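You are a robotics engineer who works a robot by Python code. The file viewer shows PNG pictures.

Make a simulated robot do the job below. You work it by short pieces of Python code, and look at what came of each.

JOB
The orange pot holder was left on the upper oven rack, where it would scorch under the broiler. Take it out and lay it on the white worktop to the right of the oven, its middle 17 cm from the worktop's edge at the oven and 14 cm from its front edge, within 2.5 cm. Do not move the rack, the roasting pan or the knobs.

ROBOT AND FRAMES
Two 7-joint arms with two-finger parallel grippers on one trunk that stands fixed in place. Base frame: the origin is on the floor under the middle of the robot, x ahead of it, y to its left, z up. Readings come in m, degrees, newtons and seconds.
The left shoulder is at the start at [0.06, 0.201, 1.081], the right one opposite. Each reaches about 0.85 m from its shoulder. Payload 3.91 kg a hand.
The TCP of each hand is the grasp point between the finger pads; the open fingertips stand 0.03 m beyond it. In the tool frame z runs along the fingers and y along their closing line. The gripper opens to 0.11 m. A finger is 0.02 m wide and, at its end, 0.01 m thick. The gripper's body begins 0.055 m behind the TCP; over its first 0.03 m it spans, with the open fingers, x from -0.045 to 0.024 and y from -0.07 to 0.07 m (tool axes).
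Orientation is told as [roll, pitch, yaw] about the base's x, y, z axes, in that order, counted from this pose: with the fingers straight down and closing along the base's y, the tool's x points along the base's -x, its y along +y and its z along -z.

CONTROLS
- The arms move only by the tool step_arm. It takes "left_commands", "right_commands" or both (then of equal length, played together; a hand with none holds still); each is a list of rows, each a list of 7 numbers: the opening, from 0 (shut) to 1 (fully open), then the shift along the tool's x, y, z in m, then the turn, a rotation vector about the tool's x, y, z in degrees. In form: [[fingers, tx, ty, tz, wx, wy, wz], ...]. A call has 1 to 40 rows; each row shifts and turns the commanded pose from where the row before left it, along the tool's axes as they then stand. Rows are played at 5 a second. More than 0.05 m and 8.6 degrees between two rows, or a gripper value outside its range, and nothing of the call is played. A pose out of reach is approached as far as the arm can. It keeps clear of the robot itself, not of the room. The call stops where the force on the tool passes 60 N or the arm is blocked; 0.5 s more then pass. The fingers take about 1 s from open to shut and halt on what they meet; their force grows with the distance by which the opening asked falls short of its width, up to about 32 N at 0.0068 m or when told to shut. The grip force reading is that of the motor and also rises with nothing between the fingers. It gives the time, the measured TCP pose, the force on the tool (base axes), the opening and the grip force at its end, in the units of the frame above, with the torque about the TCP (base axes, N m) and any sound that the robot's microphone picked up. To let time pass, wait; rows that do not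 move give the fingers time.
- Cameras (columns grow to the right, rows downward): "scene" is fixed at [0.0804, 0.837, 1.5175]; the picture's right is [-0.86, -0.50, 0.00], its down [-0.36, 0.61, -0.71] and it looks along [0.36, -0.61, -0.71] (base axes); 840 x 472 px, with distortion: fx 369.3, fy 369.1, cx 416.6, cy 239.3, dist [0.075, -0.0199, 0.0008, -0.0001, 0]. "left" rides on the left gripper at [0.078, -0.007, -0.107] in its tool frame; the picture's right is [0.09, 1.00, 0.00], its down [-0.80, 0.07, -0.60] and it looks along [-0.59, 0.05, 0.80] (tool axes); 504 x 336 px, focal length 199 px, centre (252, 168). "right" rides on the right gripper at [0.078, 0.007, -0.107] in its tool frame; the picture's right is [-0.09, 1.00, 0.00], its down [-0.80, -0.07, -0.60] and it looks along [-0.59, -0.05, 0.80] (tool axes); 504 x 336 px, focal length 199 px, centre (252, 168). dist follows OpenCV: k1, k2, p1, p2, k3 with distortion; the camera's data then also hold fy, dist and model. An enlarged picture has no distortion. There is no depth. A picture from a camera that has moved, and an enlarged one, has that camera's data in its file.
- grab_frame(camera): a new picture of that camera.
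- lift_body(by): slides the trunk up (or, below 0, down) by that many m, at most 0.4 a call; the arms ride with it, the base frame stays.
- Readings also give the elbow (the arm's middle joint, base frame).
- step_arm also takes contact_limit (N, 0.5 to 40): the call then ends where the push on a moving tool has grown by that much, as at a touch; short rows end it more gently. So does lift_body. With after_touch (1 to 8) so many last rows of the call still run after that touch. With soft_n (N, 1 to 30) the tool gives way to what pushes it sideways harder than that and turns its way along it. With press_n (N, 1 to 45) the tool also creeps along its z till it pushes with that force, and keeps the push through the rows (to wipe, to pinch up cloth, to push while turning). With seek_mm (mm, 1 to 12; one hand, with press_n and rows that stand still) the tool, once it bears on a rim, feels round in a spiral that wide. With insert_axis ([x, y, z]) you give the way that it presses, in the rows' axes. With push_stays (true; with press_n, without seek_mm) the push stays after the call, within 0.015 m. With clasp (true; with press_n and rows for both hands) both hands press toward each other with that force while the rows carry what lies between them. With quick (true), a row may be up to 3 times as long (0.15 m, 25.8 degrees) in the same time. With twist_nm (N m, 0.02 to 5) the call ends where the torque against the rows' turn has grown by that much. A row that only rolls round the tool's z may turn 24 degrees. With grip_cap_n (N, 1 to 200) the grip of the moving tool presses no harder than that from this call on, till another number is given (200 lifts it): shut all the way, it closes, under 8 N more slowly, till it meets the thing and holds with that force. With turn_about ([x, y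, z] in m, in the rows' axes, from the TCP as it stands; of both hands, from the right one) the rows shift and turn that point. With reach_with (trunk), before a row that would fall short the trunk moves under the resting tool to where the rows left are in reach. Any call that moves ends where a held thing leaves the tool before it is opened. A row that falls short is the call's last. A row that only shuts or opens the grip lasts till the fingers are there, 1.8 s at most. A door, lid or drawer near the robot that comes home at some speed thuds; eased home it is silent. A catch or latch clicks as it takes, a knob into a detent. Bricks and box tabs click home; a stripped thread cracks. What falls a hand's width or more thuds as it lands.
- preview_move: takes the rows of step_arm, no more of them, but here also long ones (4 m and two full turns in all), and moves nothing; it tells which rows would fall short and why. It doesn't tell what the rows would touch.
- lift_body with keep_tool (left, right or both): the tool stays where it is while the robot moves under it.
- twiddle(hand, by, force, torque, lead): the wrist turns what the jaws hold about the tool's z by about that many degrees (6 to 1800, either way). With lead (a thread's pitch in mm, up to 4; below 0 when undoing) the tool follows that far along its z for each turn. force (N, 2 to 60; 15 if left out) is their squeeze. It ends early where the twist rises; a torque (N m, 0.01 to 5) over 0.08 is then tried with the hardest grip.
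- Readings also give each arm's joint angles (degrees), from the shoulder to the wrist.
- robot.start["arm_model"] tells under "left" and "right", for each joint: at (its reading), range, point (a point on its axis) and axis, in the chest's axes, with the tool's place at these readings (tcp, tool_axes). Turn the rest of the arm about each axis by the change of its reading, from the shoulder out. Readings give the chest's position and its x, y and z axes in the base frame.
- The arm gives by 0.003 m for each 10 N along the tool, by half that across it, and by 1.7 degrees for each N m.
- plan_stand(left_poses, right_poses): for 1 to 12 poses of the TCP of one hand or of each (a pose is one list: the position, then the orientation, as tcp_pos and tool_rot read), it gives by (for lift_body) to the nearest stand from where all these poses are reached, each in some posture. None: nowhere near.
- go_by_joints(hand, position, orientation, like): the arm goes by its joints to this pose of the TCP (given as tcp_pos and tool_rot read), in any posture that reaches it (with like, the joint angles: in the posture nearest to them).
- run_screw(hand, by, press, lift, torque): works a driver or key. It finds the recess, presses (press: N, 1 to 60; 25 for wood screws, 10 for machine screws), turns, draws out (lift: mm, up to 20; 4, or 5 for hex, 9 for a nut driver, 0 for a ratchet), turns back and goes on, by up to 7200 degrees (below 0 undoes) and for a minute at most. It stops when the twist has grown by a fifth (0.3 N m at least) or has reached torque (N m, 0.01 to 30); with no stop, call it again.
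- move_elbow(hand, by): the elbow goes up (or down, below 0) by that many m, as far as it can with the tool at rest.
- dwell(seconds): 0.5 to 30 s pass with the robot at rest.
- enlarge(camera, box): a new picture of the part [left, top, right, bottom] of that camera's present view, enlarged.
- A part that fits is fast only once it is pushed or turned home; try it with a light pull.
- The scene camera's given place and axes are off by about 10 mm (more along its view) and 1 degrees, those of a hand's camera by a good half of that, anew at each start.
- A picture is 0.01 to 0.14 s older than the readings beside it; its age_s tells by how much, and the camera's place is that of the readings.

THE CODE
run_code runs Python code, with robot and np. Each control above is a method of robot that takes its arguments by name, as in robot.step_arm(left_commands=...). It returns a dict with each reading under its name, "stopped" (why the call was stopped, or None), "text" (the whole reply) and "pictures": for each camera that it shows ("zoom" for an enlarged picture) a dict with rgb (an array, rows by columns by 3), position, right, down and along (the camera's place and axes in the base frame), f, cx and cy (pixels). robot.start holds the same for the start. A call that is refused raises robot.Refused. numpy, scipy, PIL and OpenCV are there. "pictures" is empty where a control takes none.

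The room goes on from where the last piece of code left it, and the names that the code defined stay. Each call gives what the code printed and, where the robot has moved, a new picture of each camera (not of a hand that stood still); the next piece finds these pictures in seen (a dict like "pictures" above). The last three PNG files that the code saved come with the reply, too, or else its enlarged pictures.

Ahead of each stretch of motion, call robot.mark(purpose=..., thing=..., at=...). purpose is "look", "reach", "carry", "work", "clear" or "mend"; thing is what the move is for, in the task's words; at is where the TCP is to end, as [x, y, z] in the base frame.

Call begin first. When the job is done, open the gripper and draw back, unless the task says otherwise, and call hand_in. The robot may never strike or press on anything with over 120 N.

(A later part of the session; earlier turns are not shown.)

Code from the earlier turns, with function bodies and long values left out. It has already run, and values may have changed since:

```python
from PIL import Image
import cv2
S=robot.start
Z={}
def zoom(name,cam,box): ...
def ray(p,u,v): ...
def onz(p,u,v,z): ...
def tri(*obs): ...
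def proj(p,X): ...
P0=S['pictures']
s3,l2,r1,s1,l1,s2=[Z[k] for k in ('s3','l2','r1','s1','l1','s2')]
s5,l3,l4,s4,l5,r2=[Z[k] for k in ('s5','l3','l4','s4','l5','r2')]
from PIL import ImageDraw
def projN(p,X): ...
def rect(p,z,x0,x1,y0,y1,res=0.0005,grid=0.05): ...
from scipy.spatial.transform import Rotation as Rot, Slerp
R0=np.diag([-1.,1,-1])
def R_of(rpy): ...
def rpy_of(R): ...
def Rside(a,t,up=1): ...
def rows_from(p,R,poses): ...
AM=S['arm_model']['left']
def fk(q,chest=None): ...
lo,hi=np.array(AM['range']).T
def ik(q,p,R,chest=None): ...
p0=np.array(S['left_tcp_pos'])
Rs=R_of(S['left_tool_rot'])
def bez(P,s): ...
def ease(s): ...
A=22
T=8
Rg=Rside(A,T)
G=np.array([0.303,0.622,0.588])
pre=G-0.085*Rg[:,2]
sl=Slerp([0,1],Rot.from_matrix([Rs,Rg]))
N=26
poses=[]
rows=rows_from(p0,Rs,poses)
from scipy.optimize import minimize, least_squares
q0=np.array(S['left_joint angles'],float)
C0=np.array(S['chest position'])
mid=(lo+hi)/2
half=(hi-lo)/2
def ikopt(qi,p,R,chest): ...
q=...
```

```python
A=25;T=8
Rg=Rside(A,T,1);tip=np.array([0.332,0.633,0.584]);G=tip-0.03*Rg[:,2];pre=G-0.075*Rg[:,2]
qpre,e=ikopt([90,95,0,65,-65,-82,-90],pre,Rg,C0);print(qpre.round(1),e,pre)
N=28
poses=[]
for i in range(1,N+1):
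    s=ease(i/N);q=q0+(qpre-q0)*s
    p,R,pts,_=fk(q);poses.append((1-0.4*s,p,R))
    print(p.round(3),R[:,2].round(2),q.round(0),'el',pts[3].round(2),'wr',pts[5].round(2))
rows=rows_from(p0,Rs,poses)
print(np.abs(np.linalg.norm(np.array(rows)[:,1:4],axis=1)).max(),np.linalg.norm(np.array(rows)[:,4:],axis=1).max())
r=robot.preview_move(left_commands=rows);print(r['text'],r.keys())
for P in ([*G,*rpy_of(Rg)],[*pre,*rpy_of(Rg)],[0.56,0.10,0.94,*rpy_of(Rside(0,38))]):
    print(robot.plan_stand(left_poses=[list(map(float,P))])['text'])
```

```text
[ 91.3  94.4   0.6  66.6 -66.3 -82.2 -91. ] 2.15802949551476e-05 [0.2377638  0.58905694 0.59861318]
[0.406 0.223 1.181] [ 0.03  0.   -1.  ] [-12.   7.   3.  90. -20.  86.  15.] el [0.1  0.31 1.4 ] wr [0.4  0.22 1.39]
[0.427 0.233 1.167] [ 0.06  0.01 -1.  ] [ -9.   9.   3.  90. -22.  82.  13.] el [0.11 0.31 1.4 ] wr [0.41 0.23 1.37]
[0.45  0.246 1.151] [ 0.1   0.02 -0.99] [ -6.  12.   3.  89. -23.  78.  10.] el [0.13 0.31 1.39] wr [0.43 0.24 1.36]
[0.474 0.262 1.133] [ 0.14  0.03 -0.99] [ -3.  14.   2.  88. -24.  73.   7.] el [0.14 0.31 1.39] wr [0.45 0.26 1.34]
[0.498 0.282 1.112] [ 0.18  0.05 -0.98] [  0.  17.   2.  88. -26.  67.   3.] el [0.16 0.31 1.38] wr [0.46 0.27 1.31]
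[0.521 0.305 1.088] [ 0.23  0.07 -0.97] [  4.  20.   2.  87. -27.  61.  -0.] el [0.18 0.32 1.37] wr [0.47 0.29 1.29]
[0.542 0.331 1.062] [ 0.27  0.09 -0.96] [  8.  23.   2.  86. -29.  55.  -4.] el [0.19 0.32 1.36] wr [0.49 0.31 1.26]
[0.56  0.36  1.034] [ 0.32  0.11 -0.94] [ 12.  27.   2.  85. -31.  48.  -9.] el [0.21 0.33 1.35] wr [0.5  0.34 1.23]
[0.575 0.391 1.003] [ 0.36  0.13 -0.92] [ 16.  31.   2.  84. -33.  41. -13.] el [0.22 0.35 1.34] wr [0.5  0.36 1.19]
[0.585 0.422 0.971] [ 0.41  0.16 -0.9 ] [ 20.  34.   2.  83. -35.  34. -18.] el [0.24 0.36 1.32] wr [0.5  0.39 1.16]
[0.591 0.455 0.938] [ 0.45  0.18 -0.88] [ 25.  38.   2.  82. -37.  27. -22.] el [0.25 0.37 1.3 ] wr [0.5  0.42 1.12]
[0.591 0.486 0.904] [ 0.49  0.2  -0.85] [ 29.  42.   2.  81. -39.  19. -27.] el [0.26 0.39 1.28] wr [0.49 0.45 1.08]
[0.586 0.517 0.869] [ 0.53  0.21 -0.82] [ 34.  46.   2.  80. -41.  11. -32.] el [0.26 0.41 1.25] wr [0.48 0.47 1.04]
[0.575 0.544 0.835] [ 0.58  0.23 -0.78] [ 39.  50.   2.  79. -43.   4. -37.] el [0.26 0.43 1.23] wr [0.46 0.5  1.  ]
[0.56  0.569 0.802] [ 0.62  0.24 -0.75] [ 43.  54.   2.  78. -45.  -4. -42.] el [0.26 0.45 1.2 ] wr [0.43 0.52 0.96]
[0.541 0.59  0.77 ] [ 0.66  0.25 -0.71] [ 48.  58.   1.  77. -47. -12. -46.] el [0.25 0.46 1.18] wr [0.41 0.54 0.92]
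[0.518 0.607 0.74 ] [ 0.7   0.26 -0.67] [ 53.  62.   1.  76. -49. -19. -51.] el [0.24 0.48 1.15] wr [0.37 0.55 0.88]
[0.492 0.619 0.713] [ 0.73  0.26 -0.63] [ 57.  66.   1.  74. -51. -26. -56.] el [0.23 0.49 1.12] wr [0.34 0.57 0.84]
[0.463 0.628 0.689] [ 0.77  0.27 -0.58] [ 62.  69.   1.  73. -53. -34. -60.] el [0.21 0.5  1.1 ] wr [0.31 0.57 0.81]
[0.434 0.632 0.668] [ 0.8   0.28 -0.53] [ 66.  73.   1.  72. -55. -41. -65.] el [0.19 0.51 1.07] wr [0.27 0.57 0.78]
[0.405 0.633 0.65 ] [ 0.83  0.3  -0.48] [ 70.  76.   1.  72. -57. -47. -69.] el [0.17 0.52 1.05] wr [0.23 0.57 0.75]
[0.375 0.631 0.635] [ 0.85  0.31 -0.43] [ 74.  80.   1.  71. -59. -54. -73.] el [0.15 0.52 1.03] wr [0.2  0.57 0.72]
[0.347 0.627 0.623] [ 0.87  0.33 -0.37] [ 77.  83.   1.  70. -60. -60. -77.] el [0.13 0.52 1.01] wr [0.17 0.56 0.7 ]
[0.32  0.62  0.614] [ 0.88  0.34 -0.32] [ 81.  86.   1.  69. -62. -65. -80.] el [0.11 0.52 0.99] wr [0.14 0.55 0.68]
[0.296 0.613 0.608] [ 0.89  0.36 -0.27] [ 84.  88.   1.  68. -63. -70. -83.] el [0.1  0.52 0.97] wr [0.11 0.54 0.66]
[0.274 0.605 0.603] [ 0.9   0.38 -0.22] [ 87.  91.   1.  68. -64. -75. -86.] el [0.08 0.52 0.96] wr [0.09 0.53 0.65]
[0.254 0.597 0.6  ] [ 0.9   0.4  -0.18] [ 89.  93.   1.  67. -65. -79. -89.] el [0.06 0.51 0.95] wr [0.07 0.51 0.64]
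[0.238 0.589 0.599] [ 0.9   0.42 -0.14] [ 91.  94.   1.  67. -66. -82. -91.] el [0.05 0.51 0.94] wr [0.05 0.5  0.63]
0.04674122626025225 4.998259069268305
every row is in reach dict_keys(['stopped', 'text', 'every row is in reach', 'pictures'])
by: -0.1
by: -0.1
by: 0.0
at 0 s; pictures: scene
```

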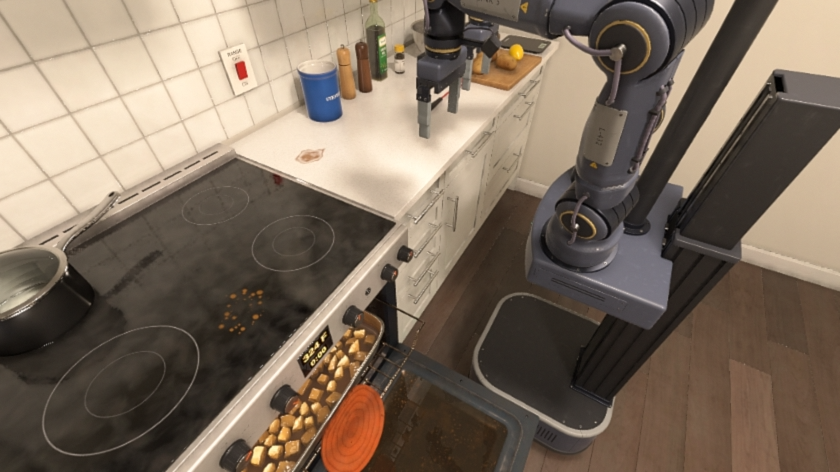

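```python
AX=np.array(AM['axis']);AX/=np.linalg.norm(AX,axis=1)[:,None];PT=np.array(AM['point'])
def fkN(Q,chest):
    n=len(Q);R=np.tile(np.eye(3),(n,1,1));t=np.zeros((n,3));pts=[]
    for i in range(7):
        pts.append(R@PT[i]+t+chest)
        Ri=Rot.from_rotvec(np.radians(Q[:,i]-AM['at'][i])[:,None]*AX[i]).as_matrix()
        t=t+np.einsum('nij,nj->ni',R,PT[i]-Ri@PT[i]);R=R@Ri
    return R@np.array(AM['tcp'])+t+chest,R@np.array(AM['tool_axes']).T,np.stack(pts,1)
HP=np.array([[0,.065,.03],[0,-.065,.03],[-.045,.07,-.055],[-.045,-.07,-.055],[.024,.07,-.055],[.024,-.07,-.055],[.11,.03,-.1],[.11,-.03,-.1],[0,0,-.2]])
BOX=[([0.395,0.27,0.76],[1.2,1.1,0.92]),([0.43,-1,0],[1.2,1.1,0.92]),([0.34,0.33,0.56],[0.6,1.0,0.66]),([-0.15,-0.3,0.75],[0.18,0.30,1.0])]
def sdf(X,b):
    c=(np.array(b[0])+b[1])/2;h=(np.array(b[1])-b[0])/2;d=np.abs(X-c)-h
    return np.linalg.norm(np.maximum(d,0),axis=-1)+np.minimum(d.max(-1),0)
from math import comb
def bern(s,n): return np.stack([comb(n,k)*s**k*(1-s)**(n-k) for k in range(n+1)],1)
def optpath(qa,qb,chest,HP,margins,n=4,wq=0.12):
    s=np.linspace(0,1,25);B=bern(s,n)
    def ctrl(x): return np.vstack([qa,x.reshape(n-1,7),qb])
    def f(x):
        Q=B@ctrl(x);p,R,pts=fkN(Q,chest)
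        X=p[:,None]+np.einsum('nij,kj->nki',R,HP)
        w=Rot.from_matrix(np.swapaxes(R[:-1],1,2)@R[1:]).as_rotvec()
        pen=[3*np.maximum(0,m-sdf(X,b)).ravel() for b,m in zip(BOX,margins)]
        lim=0.01*np.maximum(0,np.abs(Q-mid)-(half-22)).ravel()
        return np.concatenate([np.diff(p,axis=0).ravel(),0.2*w.ravel(),wq*np.radians(np.diff(Q,axis=0)).ravel(),lim]+pen)
    x0=np.array([qa+(qb-qa)*k/n for k in range(1,n)]).ravel()
    return ctrl(least_squares(f,x0,max_nfev=60).x)
A=25;T=8
Rg=Rside(A,T,-1);tip=np.array([0.332,0.633,0.584]);G=tip-0.03*Rg[:,2];pre=G-0.08*Rg[:,2]
qpre,e=ikopt([90,95,0,65,-65,-82,90],pre,Rg,C0);print(qpre.round(1),e,pre)
Cq=optpath(q0,qpre,C0,HP,[0.08,0.08,0.08,0.08])
N=26
s=np.array([ease(i/N) for i in range(1,N+1)]);Q=bern(s,4)@Cq
p,R,pts=fkN(Q,C0)
poses=[(1-0.45*s[i],p[i],R[i]) for i in range(N)]
for i in range(N):print(p[i].round(3),R[i][:,2].round(2),Q[i].round(0),'el',pts[i,3].round(2),'wr',pts[i,5].round(2))
rows=rows_from(p0,Rs,poses)
print(np.abs(np.linalg.norm(np.array(rows)[:,1:4],axis=1)).max(),np.linalg.norm(np.array(rows)[:,4:],axis=1).max())
print(robot.preview_move(left_commands=rows)['text'])
more=[(0.5,G,Rg),(0,G+[-0.03,-0.02,0.06],Rg),(0,np.array([0.23,0.56,0.80]),Rside(20,15,-1)),(0,np.array([0.28,0.50,1.0]),Rside(10,20,-1)),(0,np.array([0.45,0.3,1.07]),Rside(0,30,-1)),(0,np.array([0.555,0.10,0.94]),Rside(0,38,-1))]
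print(robot.preview_move(left_commands=rows_from(p0,Rs,poses+more))['text'])
print('chest corners',[onz(P0['scene'],u,v,0.88).round(2) for u,v in [(527,265),(660,312),(684,186)]])
```

```text
[ 92.6  94.3   1.8  67.2 -67.9 -81.8  88.3] 2.211892035495855e-05 [0.23327636 0.58696441 0.59930904]
[0.383 0.234 1.18 ] [ 0.  0. -1.] [-10.   4.   3.  94. -20.  88.  16.] el [0.08 0.31 1.4 ] wr [0.38 0.23 1.39]
[0.376 0.255 1.166] [ 0.01  0.01 -1.  ] [ -7.   2.   3.  97. -21.  85.  15.] el [0.07 0.32 1.4 ] wr [0.37 0.25 1.37]
[0.367 0.278 1.15 ] [ 0.01  0.02 -1.  ] [ -2.  -0.   3. 100. -22.  82.  14.] el [0.06 0.32 1.4 ] wr [0.37 0.27 1.35]
[0.358 0.303 1.131] [ 0.02  0.04 -1.  ] [  3.  -2.   3. 104. -23.  78.  13.] el [0.05 0.32 1.4 ] wr [0.35 0.29 1.34]
[0.347 0.329 1.11 ] [ 0.02  0.07 -1.  ] [  8.  -3.   3. 107. -25.  74.  12.] el [0.04 0.31 1.4 ] wr [0.34 0.32 1.31]
[0.336 0.356 1.087] [ 0.02  0.1  -0.99] [ 14.  -4.   3. 111. -27.  68.  13.] el [0.04 0.31 1.4 ] wr [0.33 0.34 1.29]
[0.323 0.383 1.063] [ 0.03  0.14 -0.99] [ 20.  -4.   2. 114. -30.  62.  13.] el [0.04 0.31 1.4 ] wr [0.32 0.35 1.27]
[0.31  0.41  1.038] [ 0.04  0.18 -0.98] [ 26.  -3.   2. 117. -33.  55.  15.] el [0.04 0.31 1.4 ] wr [0.3  0.37 1.24]
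[0.298 0.435 1.012] [ 0.05  0.21 -0.98] [ 32.  -2.   2. 120. -36.  47.  17.] el [0.05 0.31 1.4 ] wr [0.29 0.39 1.21]
[0.286 0.459 0.984] [ 0.08  0.24 -0.97] [ 39.   1.   1. 122. -39.  39.  19.] el [0.06 0.32 1.4 ] wr [0.27 0.41 1.18]
[0.276 0.481 0.956] [ 0.11  0.26 -0.96] [ 45.   4.   1. 124. -43.  29.  23.] el [0.07 0.33 1.39] wr [0.25 0.43 1.15]
[0.267 0.499 0.927] [ 0.16  0.26 -0.95] [ 51.   8.   0. 125. -47.  19.  26.] el [0.09 0.35 1.38] wr [0.23 0.45 1.12]
[0.26  0.515 0.897] [ 0.23  0.26 -0.94] [ 57.  13.   0. 125. -50.   8.  30.] el [0.1  0.37 1.37] wr [0.21 0.46 1.09]
[0.255 0.528 0.867] [ 0.31  0.25 -0.92] [ 63.  19.  -0. 124. -54.  -2.  35.] el [0.11 0.4  1.35] wr [0.19 0.48 1.06]
[0.251 0.539 0.837] [ 0.4   0.24 -0.89] [ 69.  25.  -1. 122. -57. -13.  40.] el [0.11 0.43 1.32] wr [0.17 0.49 1.02]
[0.248 0.549 0.809] [ 0.5   0.23 -0.84] [ 74.  32.  -1. 120. -60. -24.  45.] el [0.11 0.46 1.29] wr [0.15 0.5  0.98]
[0.244 0.557 0.782] [ 0.59  0.23 -0.77] [ 79.  40.  -1. 116. -62. -34.  50.] el [0.1  0.49 1.25] wr [0.12 0.51 0.94]
[0.24  0.564 0.756] [ 0.68  0.24 -0.7 ] [ 83.  47.  -1. 112. -64. -44.  55.] el [0.09 0.51 1.21] wr [0.1  0.52 0.9 ]
[0.235 0.57  0.732] [ 0.75  0.26 -0.61] [ 86.  55.  -1. 107. -66. -53.  60.] el [0.08 0.53 1.17] wr [0.08 0.52 0.86]
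[0.23  0.574 0.708] [ 0.81  0.29 -0.52] [ 89.  62.  -1. 102. -67. -60.  65.] el [0.07 0.54 1.13] wr [0.07 0.52 0.81]
[0.226 0.578 0.686] [ 0.84  0.32 -0.43] [ 91.  69.  -1.  96. -68. -67.  69.] el [0.06 0.54 1.09] wr [0.05 0.51 0.77]
[0.224 0.58  0.665] [ 0.87  0.35 -0.35] [ 92.  75.  -0.  90. -68. -72.  74.] el [0.05 0.54 1.05] wr [0.05 0.51 0.74]
[0.224 0.582 0.645] [ 0.89  0.37 -0.28] [ 93.  81.   0.  84. -69. -76.  78.] el [0.04 0.53 1.01] wr [0.04 0.51 0.7 ]
[0.225 0.584 0.627] [ 0.89  0.39 -0.22] [ 93.  86.   1.  78. -69. -79.  82.] el [0.04 0.53 0.98] wr [0.04 0.5  0.67]
[0.229 0.585 0.612] [ 0.9   0.41 -0.17] [ 93.  91.   1.  72. -68. -81.  85.] el [0.04 0.52 0.96] wr [0.04 0.5  0.65]
[0.233 0.587 0.599] [ 0.9   0.42 -0.14] [ 93.  94.   2.  67. -68. -82.  88.] el [0.04 0.51 0.94] wr [0.05 0.5  0.63]
0.038820838873317 10.192970634011793
every row is in reach
every row is in reach
chest corners [array([0.14, 0.23, 0.88]), array([-0.12,  0.22,  0.88]), array([-0.13, -0.26,  0.88])]
at 0 s; pictures: scene
```

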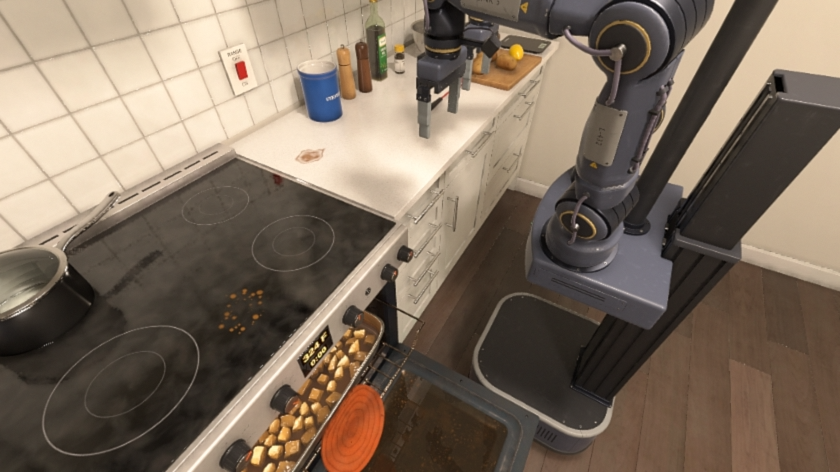

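```python
def resample(Cq,N,chest,w=0.25):
    ss=np.linspace(0,1,400);p,R,_=fkN(bern(ss,len(Cq)-1)@Cq,chest)
    dw=np.linalg.norm(Rot.from_matrix(np.swapaxes(R[:-1],1,2)@R[1:]).as_rotvec(),axis=1)
    L=np.r_[0,np.cumsum(np.hypot(np.linalg.norm(np.diff(p,axis=0),axis=1),w*dw))]
    u=np.array([ease(i/N) for i in range(1,N+1)])
    s=np.interp(u*L[-1],L,ss);Q=bern(s,len(Cq)-1)@Cq
    return (u,Q)+fkN(Q,chest)
u,Q,p,R,pts=resample(Cq,28,C0)
poses=[(1-0.45*u[i],p[i],R[i]) for i in range(len(u))]
poses[-1]=(0.55,pre,Rg)
rows=rows_from(p0,Rs,poses)
mx=(np.linalg.norm(np.array(rows)[:,1:4],axis=1).max(),np.linalg.norm(np.array(rows)[:,4:],axis=1).max());print(mx)
pv=robot.preview_move(left_commands=rows)['text'];print(pv)
if 'every row' in pv and mx[1]<8.5:
    robot.mark(purpose='reach',thing='orange pot holder',at=[float(v) for v in G])
    r=robot.step_arm(left_commands=rows);print(r['text'])
```

```text
(np.float64(0.03933247076830417), np.float64(8.525430104816232))
every row is in reach
at 0 s; pictures: scene
```

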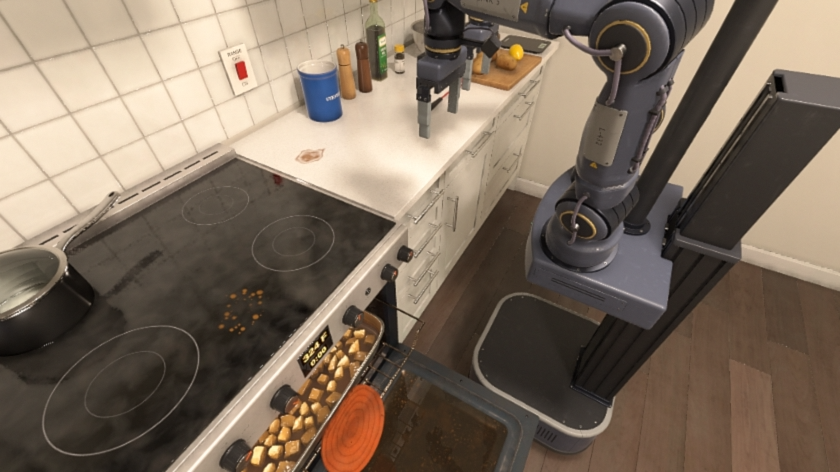

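```python
u,Q,p,R,pts=resample(Cq,30,C0)
poses=[(1-0.45*u[i],p[i],R[i]) for i in range(len(u))]
poses[-1]=(0.55,pre,Rg)
rows=rows_from(p0,Rs,poses)
pv=robot.preview_move(left_commands=rows)['text'];print(pv)
if 'every row' in pv:
    robot.mark(purpose='reach',thing='orange pot holder',at=[float(v) for v in G])
    r=robot.step_arm(left_commands=rows);print(r['text'])
```

```text
every row is in reach
t: 6.9
left_tcp_pos: [0.2345, 0.586, 0.5985]
left_tool_rot: [-82.3, -0.1, 115.0]
left_force: [0.4, -0.2, -0.3]
left_ft_torque: [-0.02, -0.01, 0.0]
left_grip_width: 0.0619
left_grasp_force: 0.1
left_joint angles: [113.8, 101.8, 35.3, 66.9, -102.6, -58.2, 86.0]
left_elbow: [-0.0734, 0.4627, 0.9136]
right_tcp_pos: [0.4377, -0.0783, 1.1646]
right_tool_rot: [-0.1, 0.1, 0.0]
right_force: [-0.4, 0.5, -0.3]
right_ft_torque: [0.0, -0.01, -0.02]
right_grip_width: 0.1099
right_grasp_force: 0.0
right_joint angles: [-44.8, 24.1, -21.7, 81.9, -9.6, 84.1, 25.9]
right_elbow: [0.1582, -0.2154, 1.4041]
left joints allow a turn about the tool's z of: [270.0, -80.0]
trunk travel left (down, up): [-0.525, 0.065]
chest position: [0.0, 0.002, 1.0806]
chest axes: [[1.0, 0.0, -0.0007], [0.0, 1.0, -0.0012], [0.0007, 0.0012, 1.0]]
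at 7 s; pictures: scene, left
```

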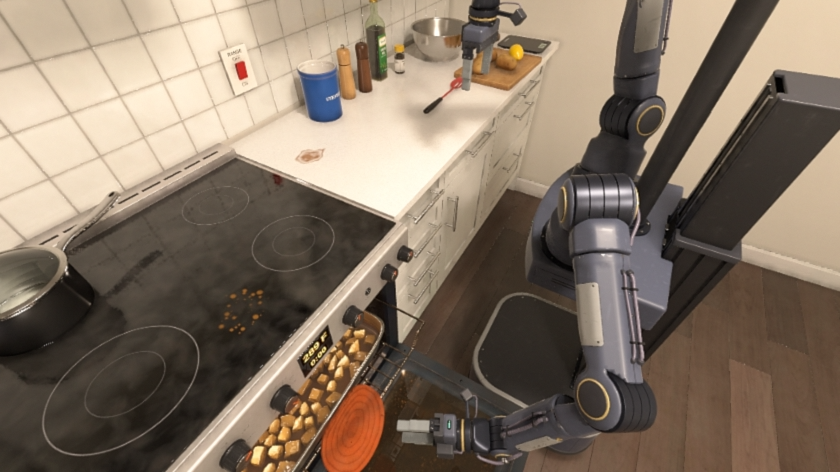

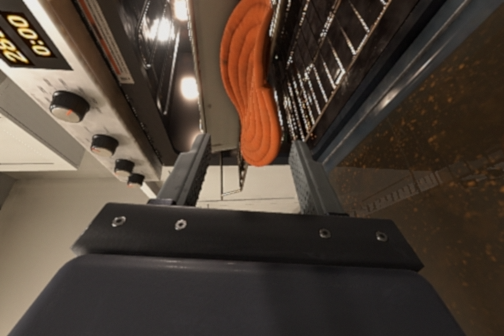

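```python
P1=dict(seen)
za=zoom('l6','left',[130,0,400,180]);zb=zoom('s6','scene',[300,362,500,472])
im=Image.fromarray(np.asarray(za['rgb']).astype(np.uint8)).resize((1008,672),Image.LANCZOS);d=ImageDraw.Draw(im)
for y in np.arange(0.5403,0.89,0.0378):
    a=proj(za,[0.344,y,0.581])*2;d.ellipse([a[0]-3,a[1]-3,a[0]+3,a[1]+3],outline=(0,255,0))
a=proj(za,[0.3446,0.984,0.616])*2;d.ellipse([a[0]-3,a[1]-3,a[0]+3,a[1]+3],outline=(0,255,0))
for X in ([0.3634,0.6446,0.5868],[0.3168,0.589,0.5852]):
    a=proj(za,X)*2;d.ellipse([a[0]-3,a[1]-3,a[0]+3,a[1]+3],outline=(0,255,255))
im.save('a.png')
pc=np.array(r['left_tcp_pos']);Rc=R_of(r['left_tool_rot'])
im=Image.fromarray(np.asarray(zb['rgb']).astype(np.uint8));d=ImageDraw.Draw(im)
for sx in (-.01,.01):
    for sy in (-.041,.031):
        a=proj(zb,pc+Rc@[sx,sy,.03]);d.ellipse([a[0]-2,a[1]-2,a[0]+2,a[1]+2],outline=(0,255,0) if sy<0 else (0,255,255))
im.save('b.png')
print(za['position'])
```

```text
[0.1706 0.4718 0.6204]
at 7 s; pictures: a.png, b.png
```

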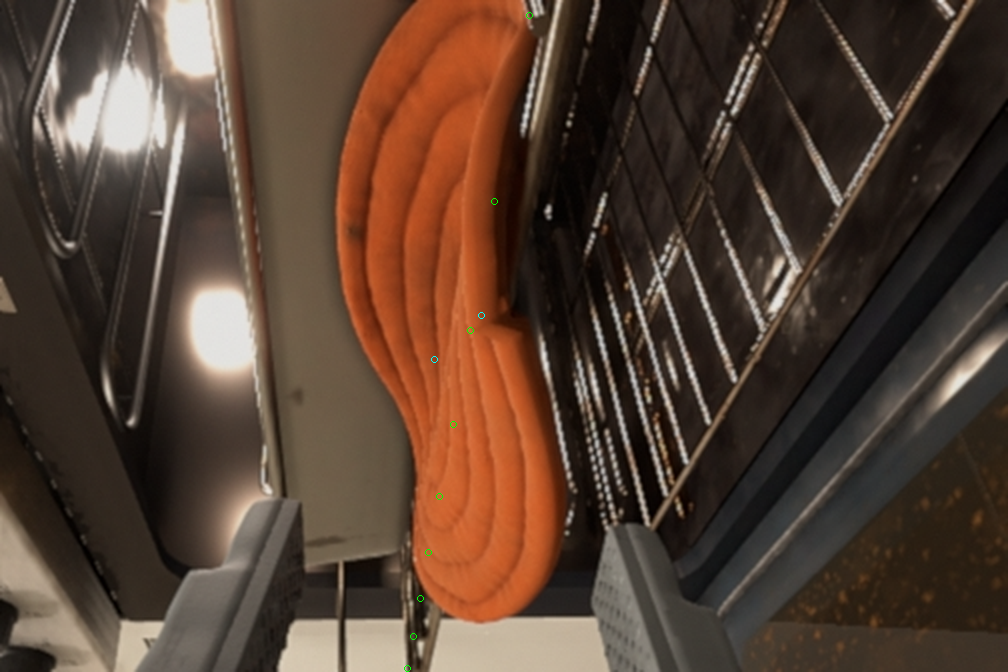

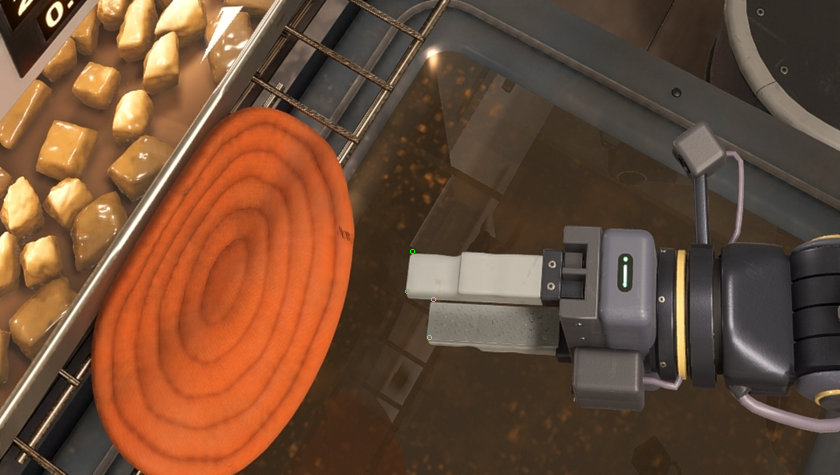

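```python
im=Image.fromarray(np.asarray(za['rgb']).astype(np.uint8)).resize((1008,672),Image.LANCZOS);d=ImageDraw.Draw(im)
im2=Image.fromarray(np.asarray(l4['rgb']).astype(np.uint8)).resize((1008,672),Image.LANCZOS);d2=ImageDraw.Draw(im2)
edge=[(335,152),(347,185),(353,235),(351,280),(341,325),(322,370),(295,412),(265,448),(232,473)]
for z,c in [(0.59,(255,255,255)),(0.58,(0,255,0)),(0.57,(0,255,255)),(0.56,(0,0,255)),(0.55,(255,0,255))]:
    X=[onz(zb,u_,v_,z) for u_,v_ in edge];print(z,[x[:2].round(3).tolist() for x in X])
    for dd,cam in ((d,za),(d2,l4)):
        L=[tuple(proj(cam,x)*2) for x in X];dd.line(L,fill=c)
        for a in L:dd.ellipse([a[0]-2,a[1]-2,a[0]+2,a[1]+2],outline=c)
im.transpose(Image.ROTATE_270).save('a.png');im2.save('b.png')
zc=zoom('l7','left',[200,60,320,170])
Image.fromarray(np.asarray(zc['rgb']).astype(np.uint8)).resize((zc['rgb'].shape[1]*2,zc['rgb'].shape[0]*2),Image.LANCZOS).transpose(Image.ROTATE_270).save('c.png')
```

```text
0.59 [[0.35, 0.555], [0.333, 0.567], [0.314, 0.589], [0.302, 0.609], [0.294, 0.631], [0.29, 0.655], [0.291, 0.679], [0.295, 0.7], [0.303, 0.718]]
0.58 [[0.353, 0.552], [0.336, 0.564], [0.317, 0.586], [0.304, 0.607], [0.296, 0.629], [0.292, 0.653], [0.293, 0.677], [0.297, 0.699], [0.305, 0.717]]
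0.57 [[0.356, 0.549], [0.338, 0.561], [0.32, 0.583], [0.307, 0.604], [0.298, 0.627], [0.295, 0.651], [0.296, 0.675], [0.299, 0.697], [0.308, 0.715]]
0.56 [[0.358, 0.546], [0.341, 0.558], [0.322, 0.581], [0.309, 0.602], [0.301, 0.625], [0.297, 0.649], [0.298, 0.674], [0.302, 0.696], [0.31, 0.714]]
0.55 [[0.361, 0.543], [0.344, 0.556], [0.325, 0.578], [0.312, 0.599], [0.303, 0.622], [0.299, 0.647], [0.3, 0.672], [0.304, 0.694], [0.312, 0.713]]
at 7 s; pictures: a.png, b.png, c.png
```

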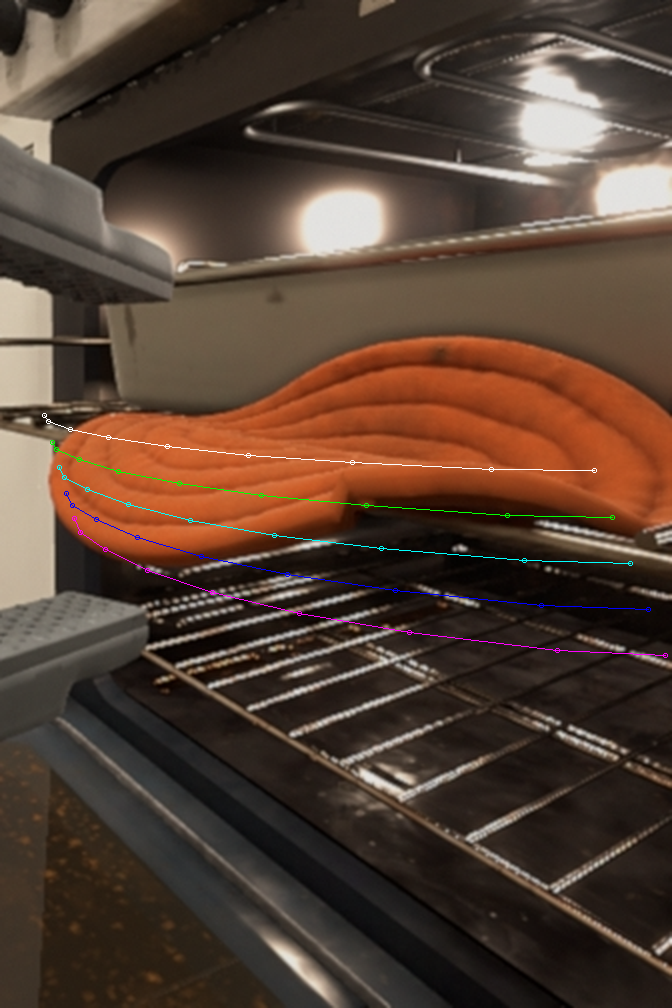

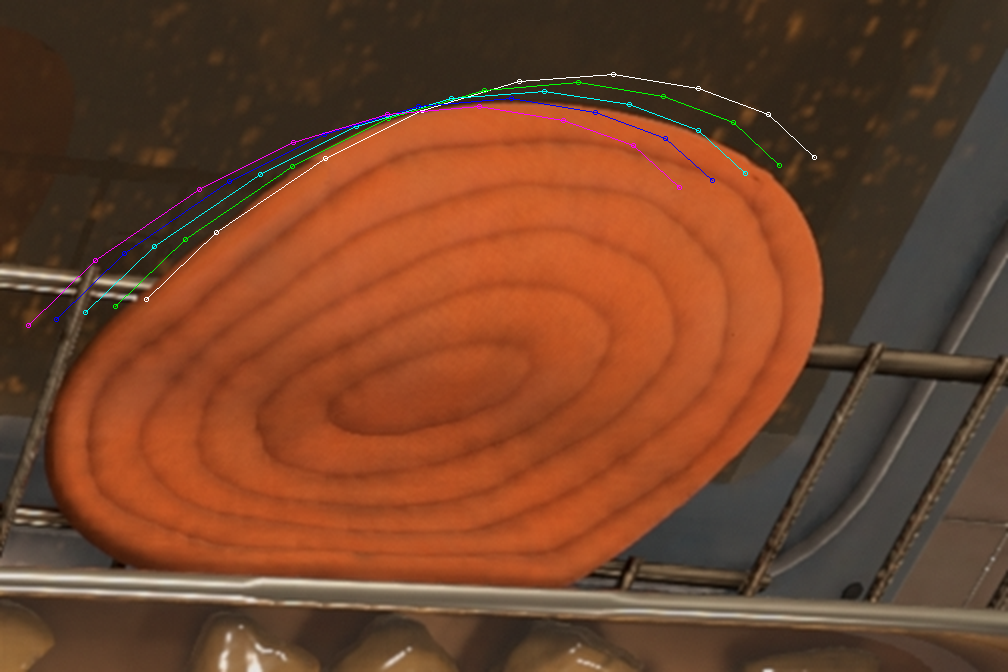

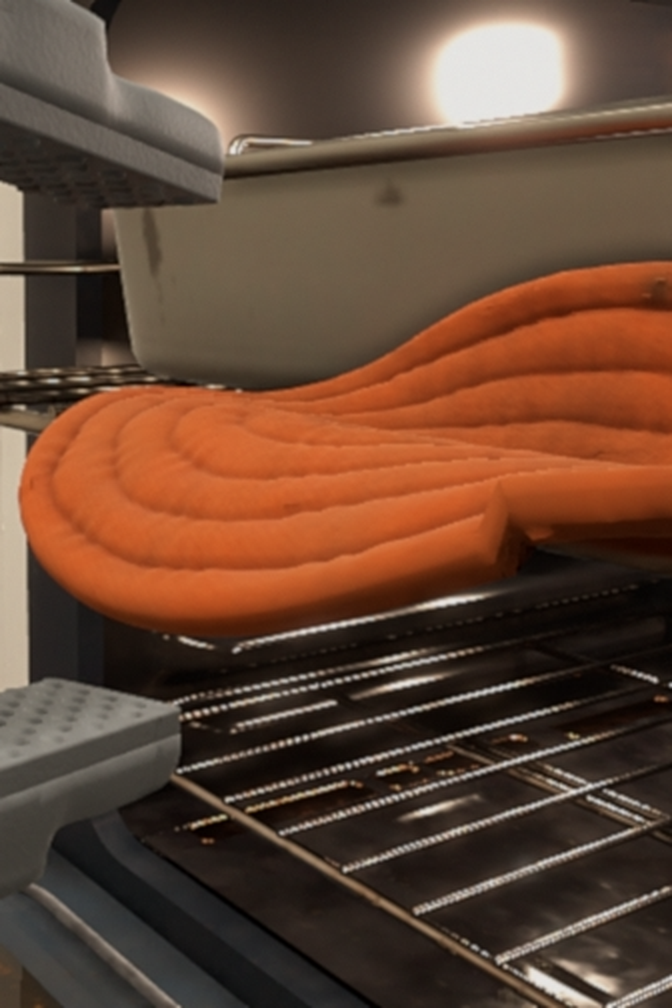

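```python
cmd=[pre.copy(),Rg.copy()]
def play(poses,**kw):
    global r
    rows=rows_from(cmd[0],cmd[1],poses)
    pv=robot.preview_move(left_commands=rows)['text']
    if 'every row' not in pv: print('NOT RUN',pv);return None
    r=robot.step_arm(left_commands=rows,**kw)
    if r['stopped']: cmd[:]=[np.array(r['left_tcp_pos']),R_of(r['left_tool_rot'])]
    else: cmd[:]=[poses[-1][1].copy(),poses[-1][2].copy()]
    print('\n'.join(l for l in r['text'].split('\n') if not l.startswith('right')));print('aim',poses[-1][1].round(4),rpy_of(poses[-1][2]).round(1),'stopped',r['stopped'])
    return r
Rg2=Rside(25,2,-1);tip=np.array([0.329,0.630,0.582]);G=tip-0.03*Rg2[:,2]
poses=[]
for i in range(1,8):
    s=ease(i/7)
    poses.append((0.55,bez([pre,[0.243,0.592,0.579],[0.262,0.600,0.577],G],s),Rside(25,8-6*min(1,s*1.5),-1)))
    g,p,R=poses[-1];print(p.round(3),'lower tip',(p+R@[0,0.031,0.03]).round(3))
robot.mark(purpose='reach',thing='orange pot holder',at=[float(v) for v in G])
play(poses)
zc=zoom('l8','left',[170,70,350,210])
Image.fromarray(np.asarray(zc['rgb']).astype(np.uint8)).resize((zc['rgb'].shape[1]*2,zc['rgb'].shape[0]*2),Image.LANCZOS).transpose(Image.ROTATE_270).save('c.png')
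Image.fromarray(np.asarray(zoom('s7','scene',[300,362,500,472])['rgb']).astype(np.uint8)).save('b.png')
```

```text
[0.236 0.589 0.594] lower tip [0.26  0.6   0.559]
[0.242 0.591 0.588] lower tip [0.266 0.603 0.554]
[0.251 0.595 0.583] lower tip [0.276 0.607 0.55 ]
[0.262 0.6   0.58 ] lower tip [0.288 0.612 0.548]
[0.276 0.606 0.58 ] lower tip [0.303 0.619 0.548]
[0.291 0.612 0.581] lower tip [0.317 0.625 0.549]
[0.302 0.617 0.583] lower tip [0.328 0.63  0.551]
t: 9.5
left_tcp_pos: [0.302, 0.6161, 0.5833]
left_tool_rot: [-88.0, 0.0, 114.9]
left_force: [0.0, 0.7, -0.4]
left_ft_torque: [0.02, 0.05, -0.02]
left_grip_width: 0.0619
left_grasp_force: 0.0
left_joint angles: [101.8, 108.9, 39.9, 49.2, -102.7, -61.5, 92.8]
left_elbow: [-0.0052, 0.4592, 0.8709]
left joints allow a turn about the tool's z of: [270.0, -80.0]
trunk travel left (down, up): [-0.525, 0.065]
chest position: [0.0002, 0.002, 1.0808]
chest axes: [[1.0, 0.0, -0.0009], [0.0, 1.0, -0.0012], [0.0009, 0.0012, 1.0]]
aim [0.3018 0.6173 0.583 ] [-88.   0. 115.] stopped None
at 9 s; pictures: scene, left, c.png, b.png
```

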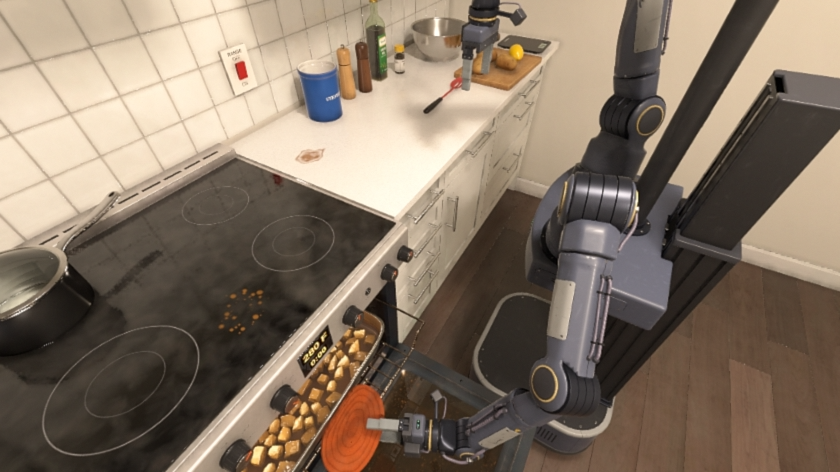

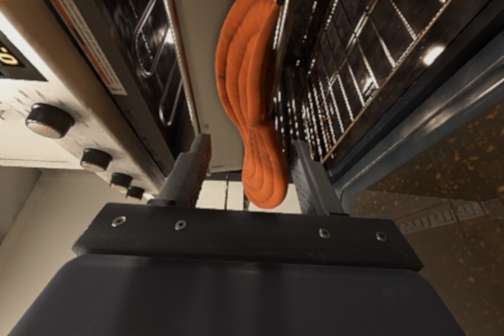

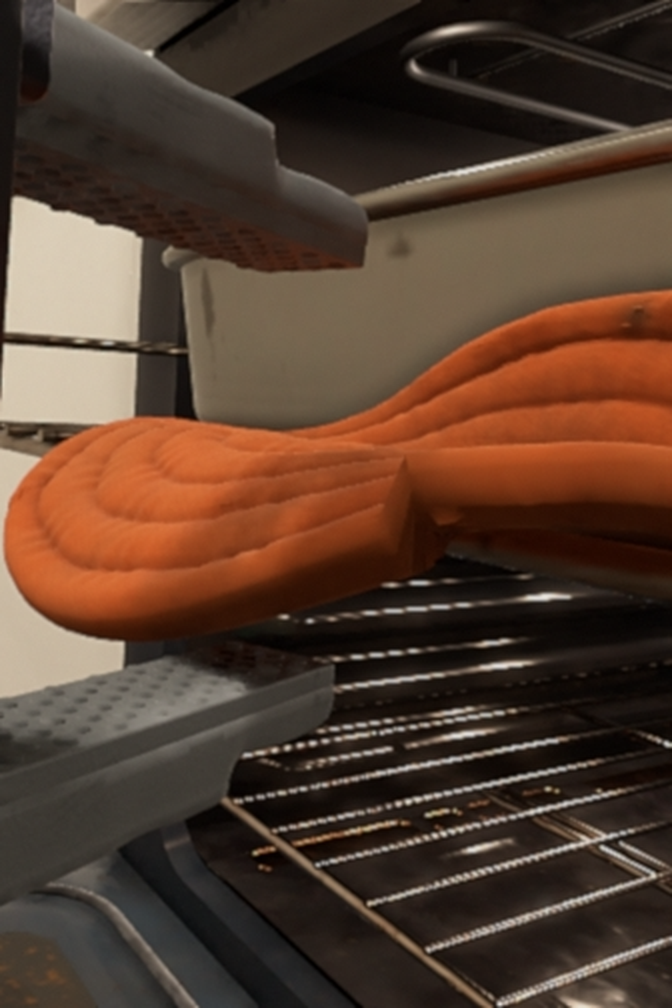

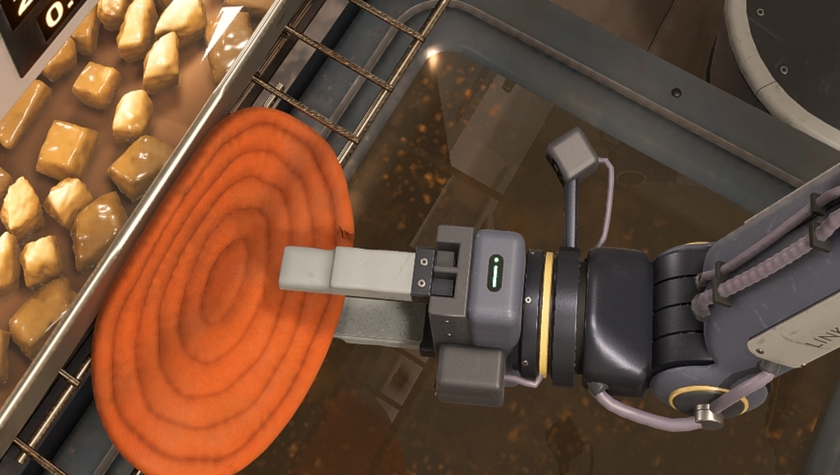

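```python
def views(lbox=[130,30,390,230],sbox=[300,362,500,472]):
    zc=zoom('lc','left',lbox)
    Image.fromarray(np.asarray(zc['rgb']).astype(np.uint8)).resize((zc['rgb'].shape[1]*2,zc['rgb'].shape[0]*2),Image.LANCZOS).transpose(Image.ROTATE_270).save('c.png')
    Image.fromarray(np.asarray(zoom('sc','scene',sbox)['rgb']).astype(np.uint8)).save('b.png')
play([(0,G,Rg2)],grip_cap_n=22)
views()
```

```text
t: 12.2
left_tcp_pos: [0.3032, 0.616, 0.5832]
left_tool_rot: [-87.8, 0.2, 114.9]
left_force: [0.0, 0.5, 0.0]
left_mean force: [-0.15, -0.04, -0.05]
left_ft_torque: [-0.02, 0.03, -0.04]
left_grip_width: 0.0015
left_grasp_force: 31.7
left_joint angles: [101.8, 108.7, 39.7, 49.5, -102.4, -61.3, 92.8]
left_elbow: [-0.0044, 0.4589, 0.8729]
left joints allow a turn about the tool's z of: [270.0, -80.0]
trunk travel left (down, up): [-0.525, 0.065]
chest position: [0.0002, 0.002, 1.0808]
chest axes: [[1.0, 0.0, -0.0009], [0.0, 1.0, -0.0012], [0.0009, 0.0012, 1.0]]
aim [0.3018 0.6173 0.583 ] [-88.   0. 115.] stopped None
at 12 s; pictures: scene, left, c.png, b.png
```

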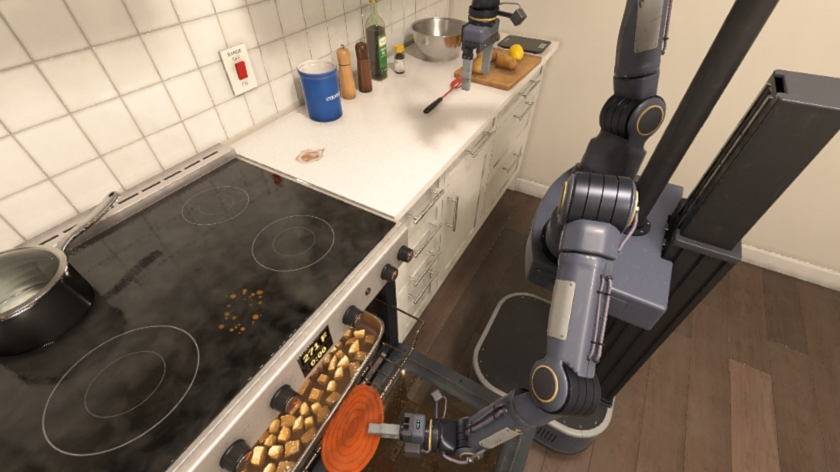

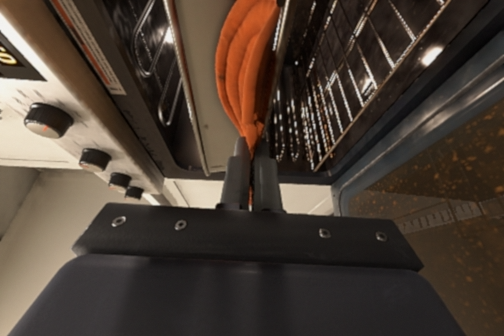

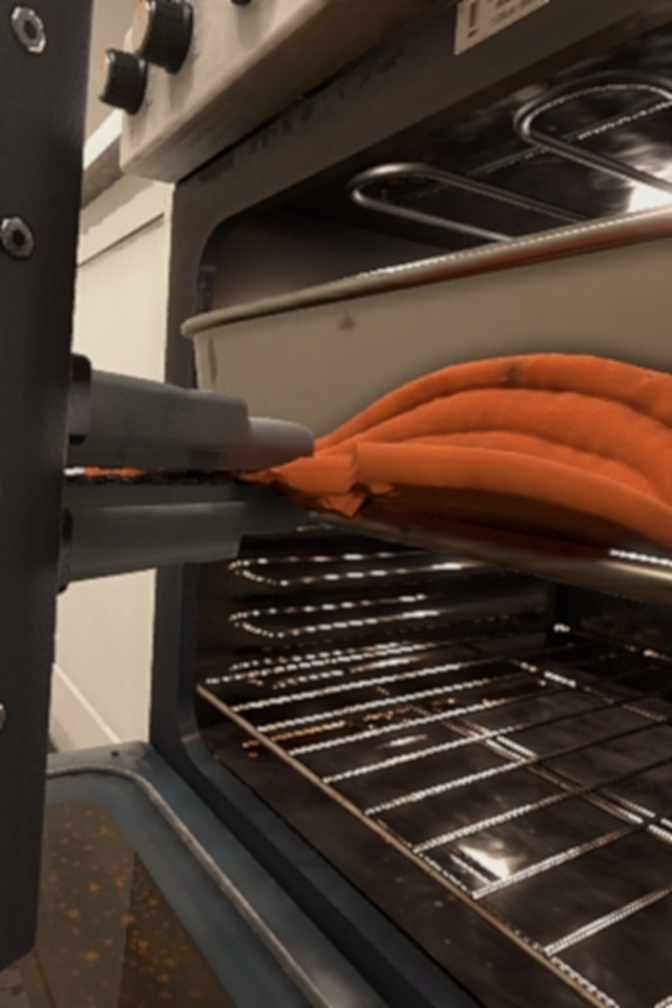

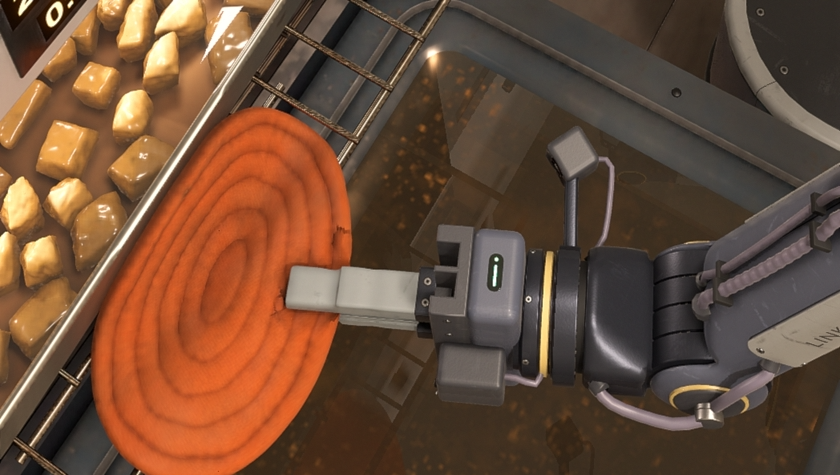

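```python
W1=np.array([0.235,0.572,0.715])
poses=[]
for i in range(1,12):
    s=ease(i/11)
    poses.append((0,bez([G,[0.285,0.610,0.612],[0.240,0.585,0.645],W1],s),Rside(25-3*s,2+6*s,-1)))
robot.mark(purpose='carry',thing='orange pot holder',at=[0.56,0.10,0.94])
play(poses)
views(lbox=[130,0,430,230],sbox=[320,340,540,472])
```

```text
t: 15.5
left_tcp_pos: [0.2359, 0.5719, 0.717]
left_tool_rot: [-82.1, 0.2, 112.2]
left_force: [-0.6, -0.7, -0.1]
left_ft_torque: [-0.01, 0.04, 0.0]
left_grip_width: 0.002
left_grasp_force: 20.6
left_joint angles: [116.6, 81.0, 31.6, 93.9, -91.4, -58.9, 78.0]
left_elbow: [-0.0896, 0.5004, 1.0234]
left joints allow a turn about the tool's z of: [250.0, -90.0]
trunk travel left (down, up): [-0.525, 0.065]
chest position: [0.0006, 0.0006, 1.0784]
chest axes: [[1.0, 0.0, -0.0007], [0.0, 1.0, -0.0013], [0.0007, 0.0013, 1.0]]
aim [0.235 0.572 0.715] [-82.   0. 112.] stopped None
at 16 s; pictures: scene, left, c.png, b.png
```

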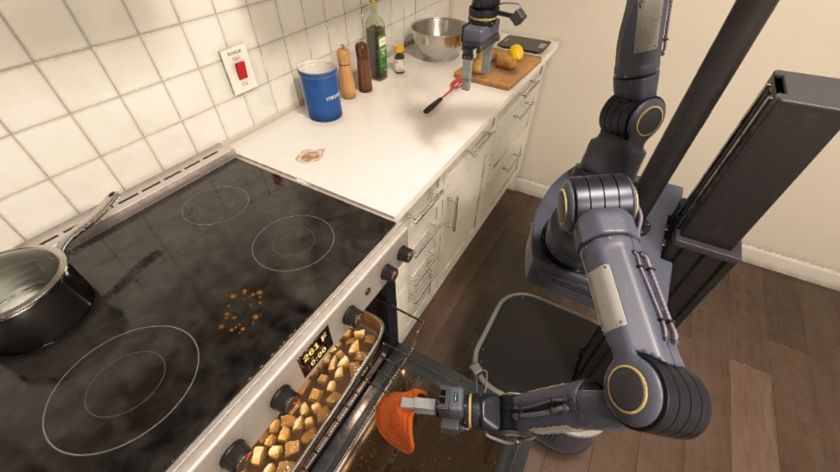

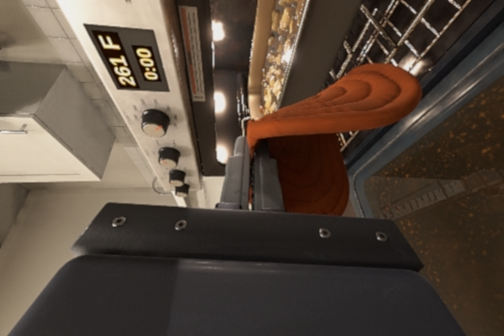

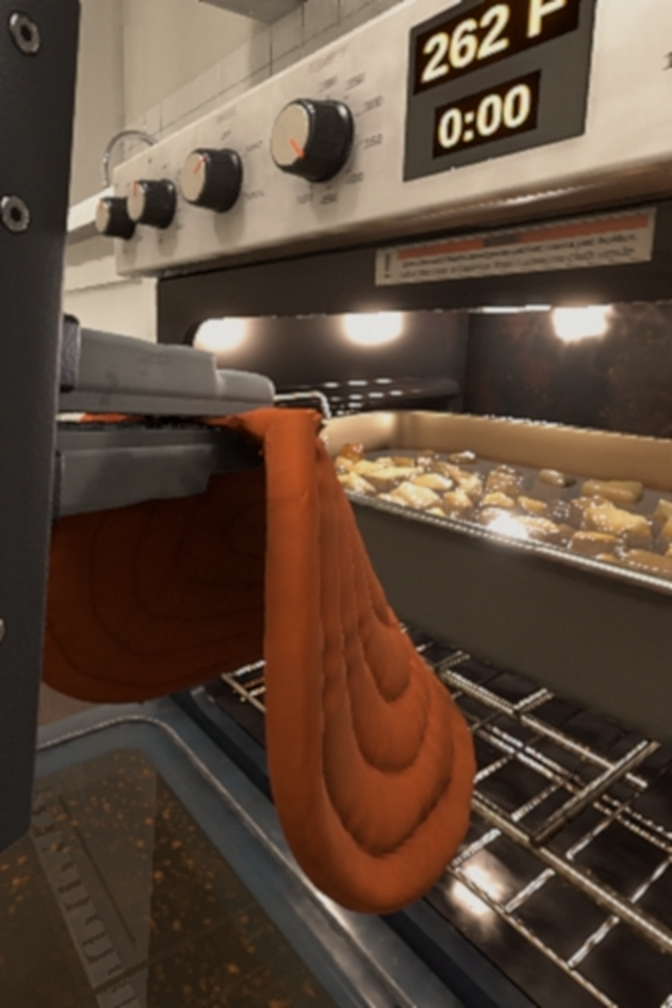

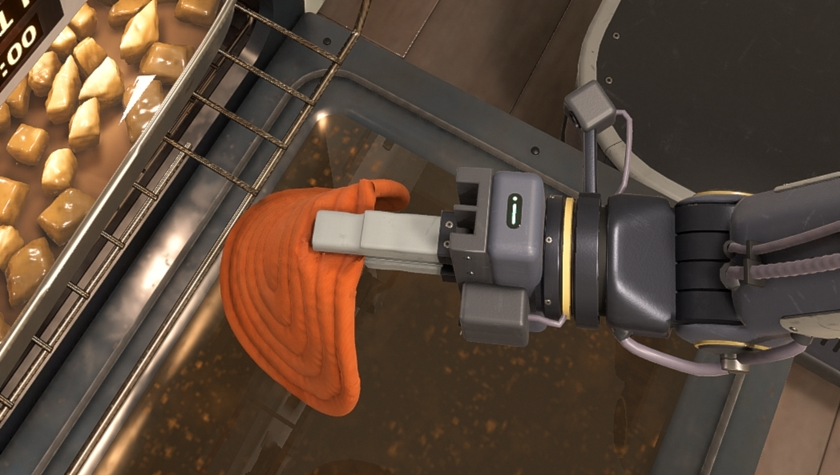

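```python
P2=dict(seen);Z['lc2']=Z['lc'];Z['sc2']=Z['sc']
sw=zoom('sw','scene',[280,100,500,240]);rw=zoom('rw','right',[250,50,490,210])
ims=[rect(p,0.908,0.42,0.80,-0.06,0.34,res=0.0007) for p in (sw,rw,P0['left'])]
for n,im in zip('abc',ims): im.save(n+'.png')
```

```text
at 16 s; pictures: a.png, b.png, c.png
```

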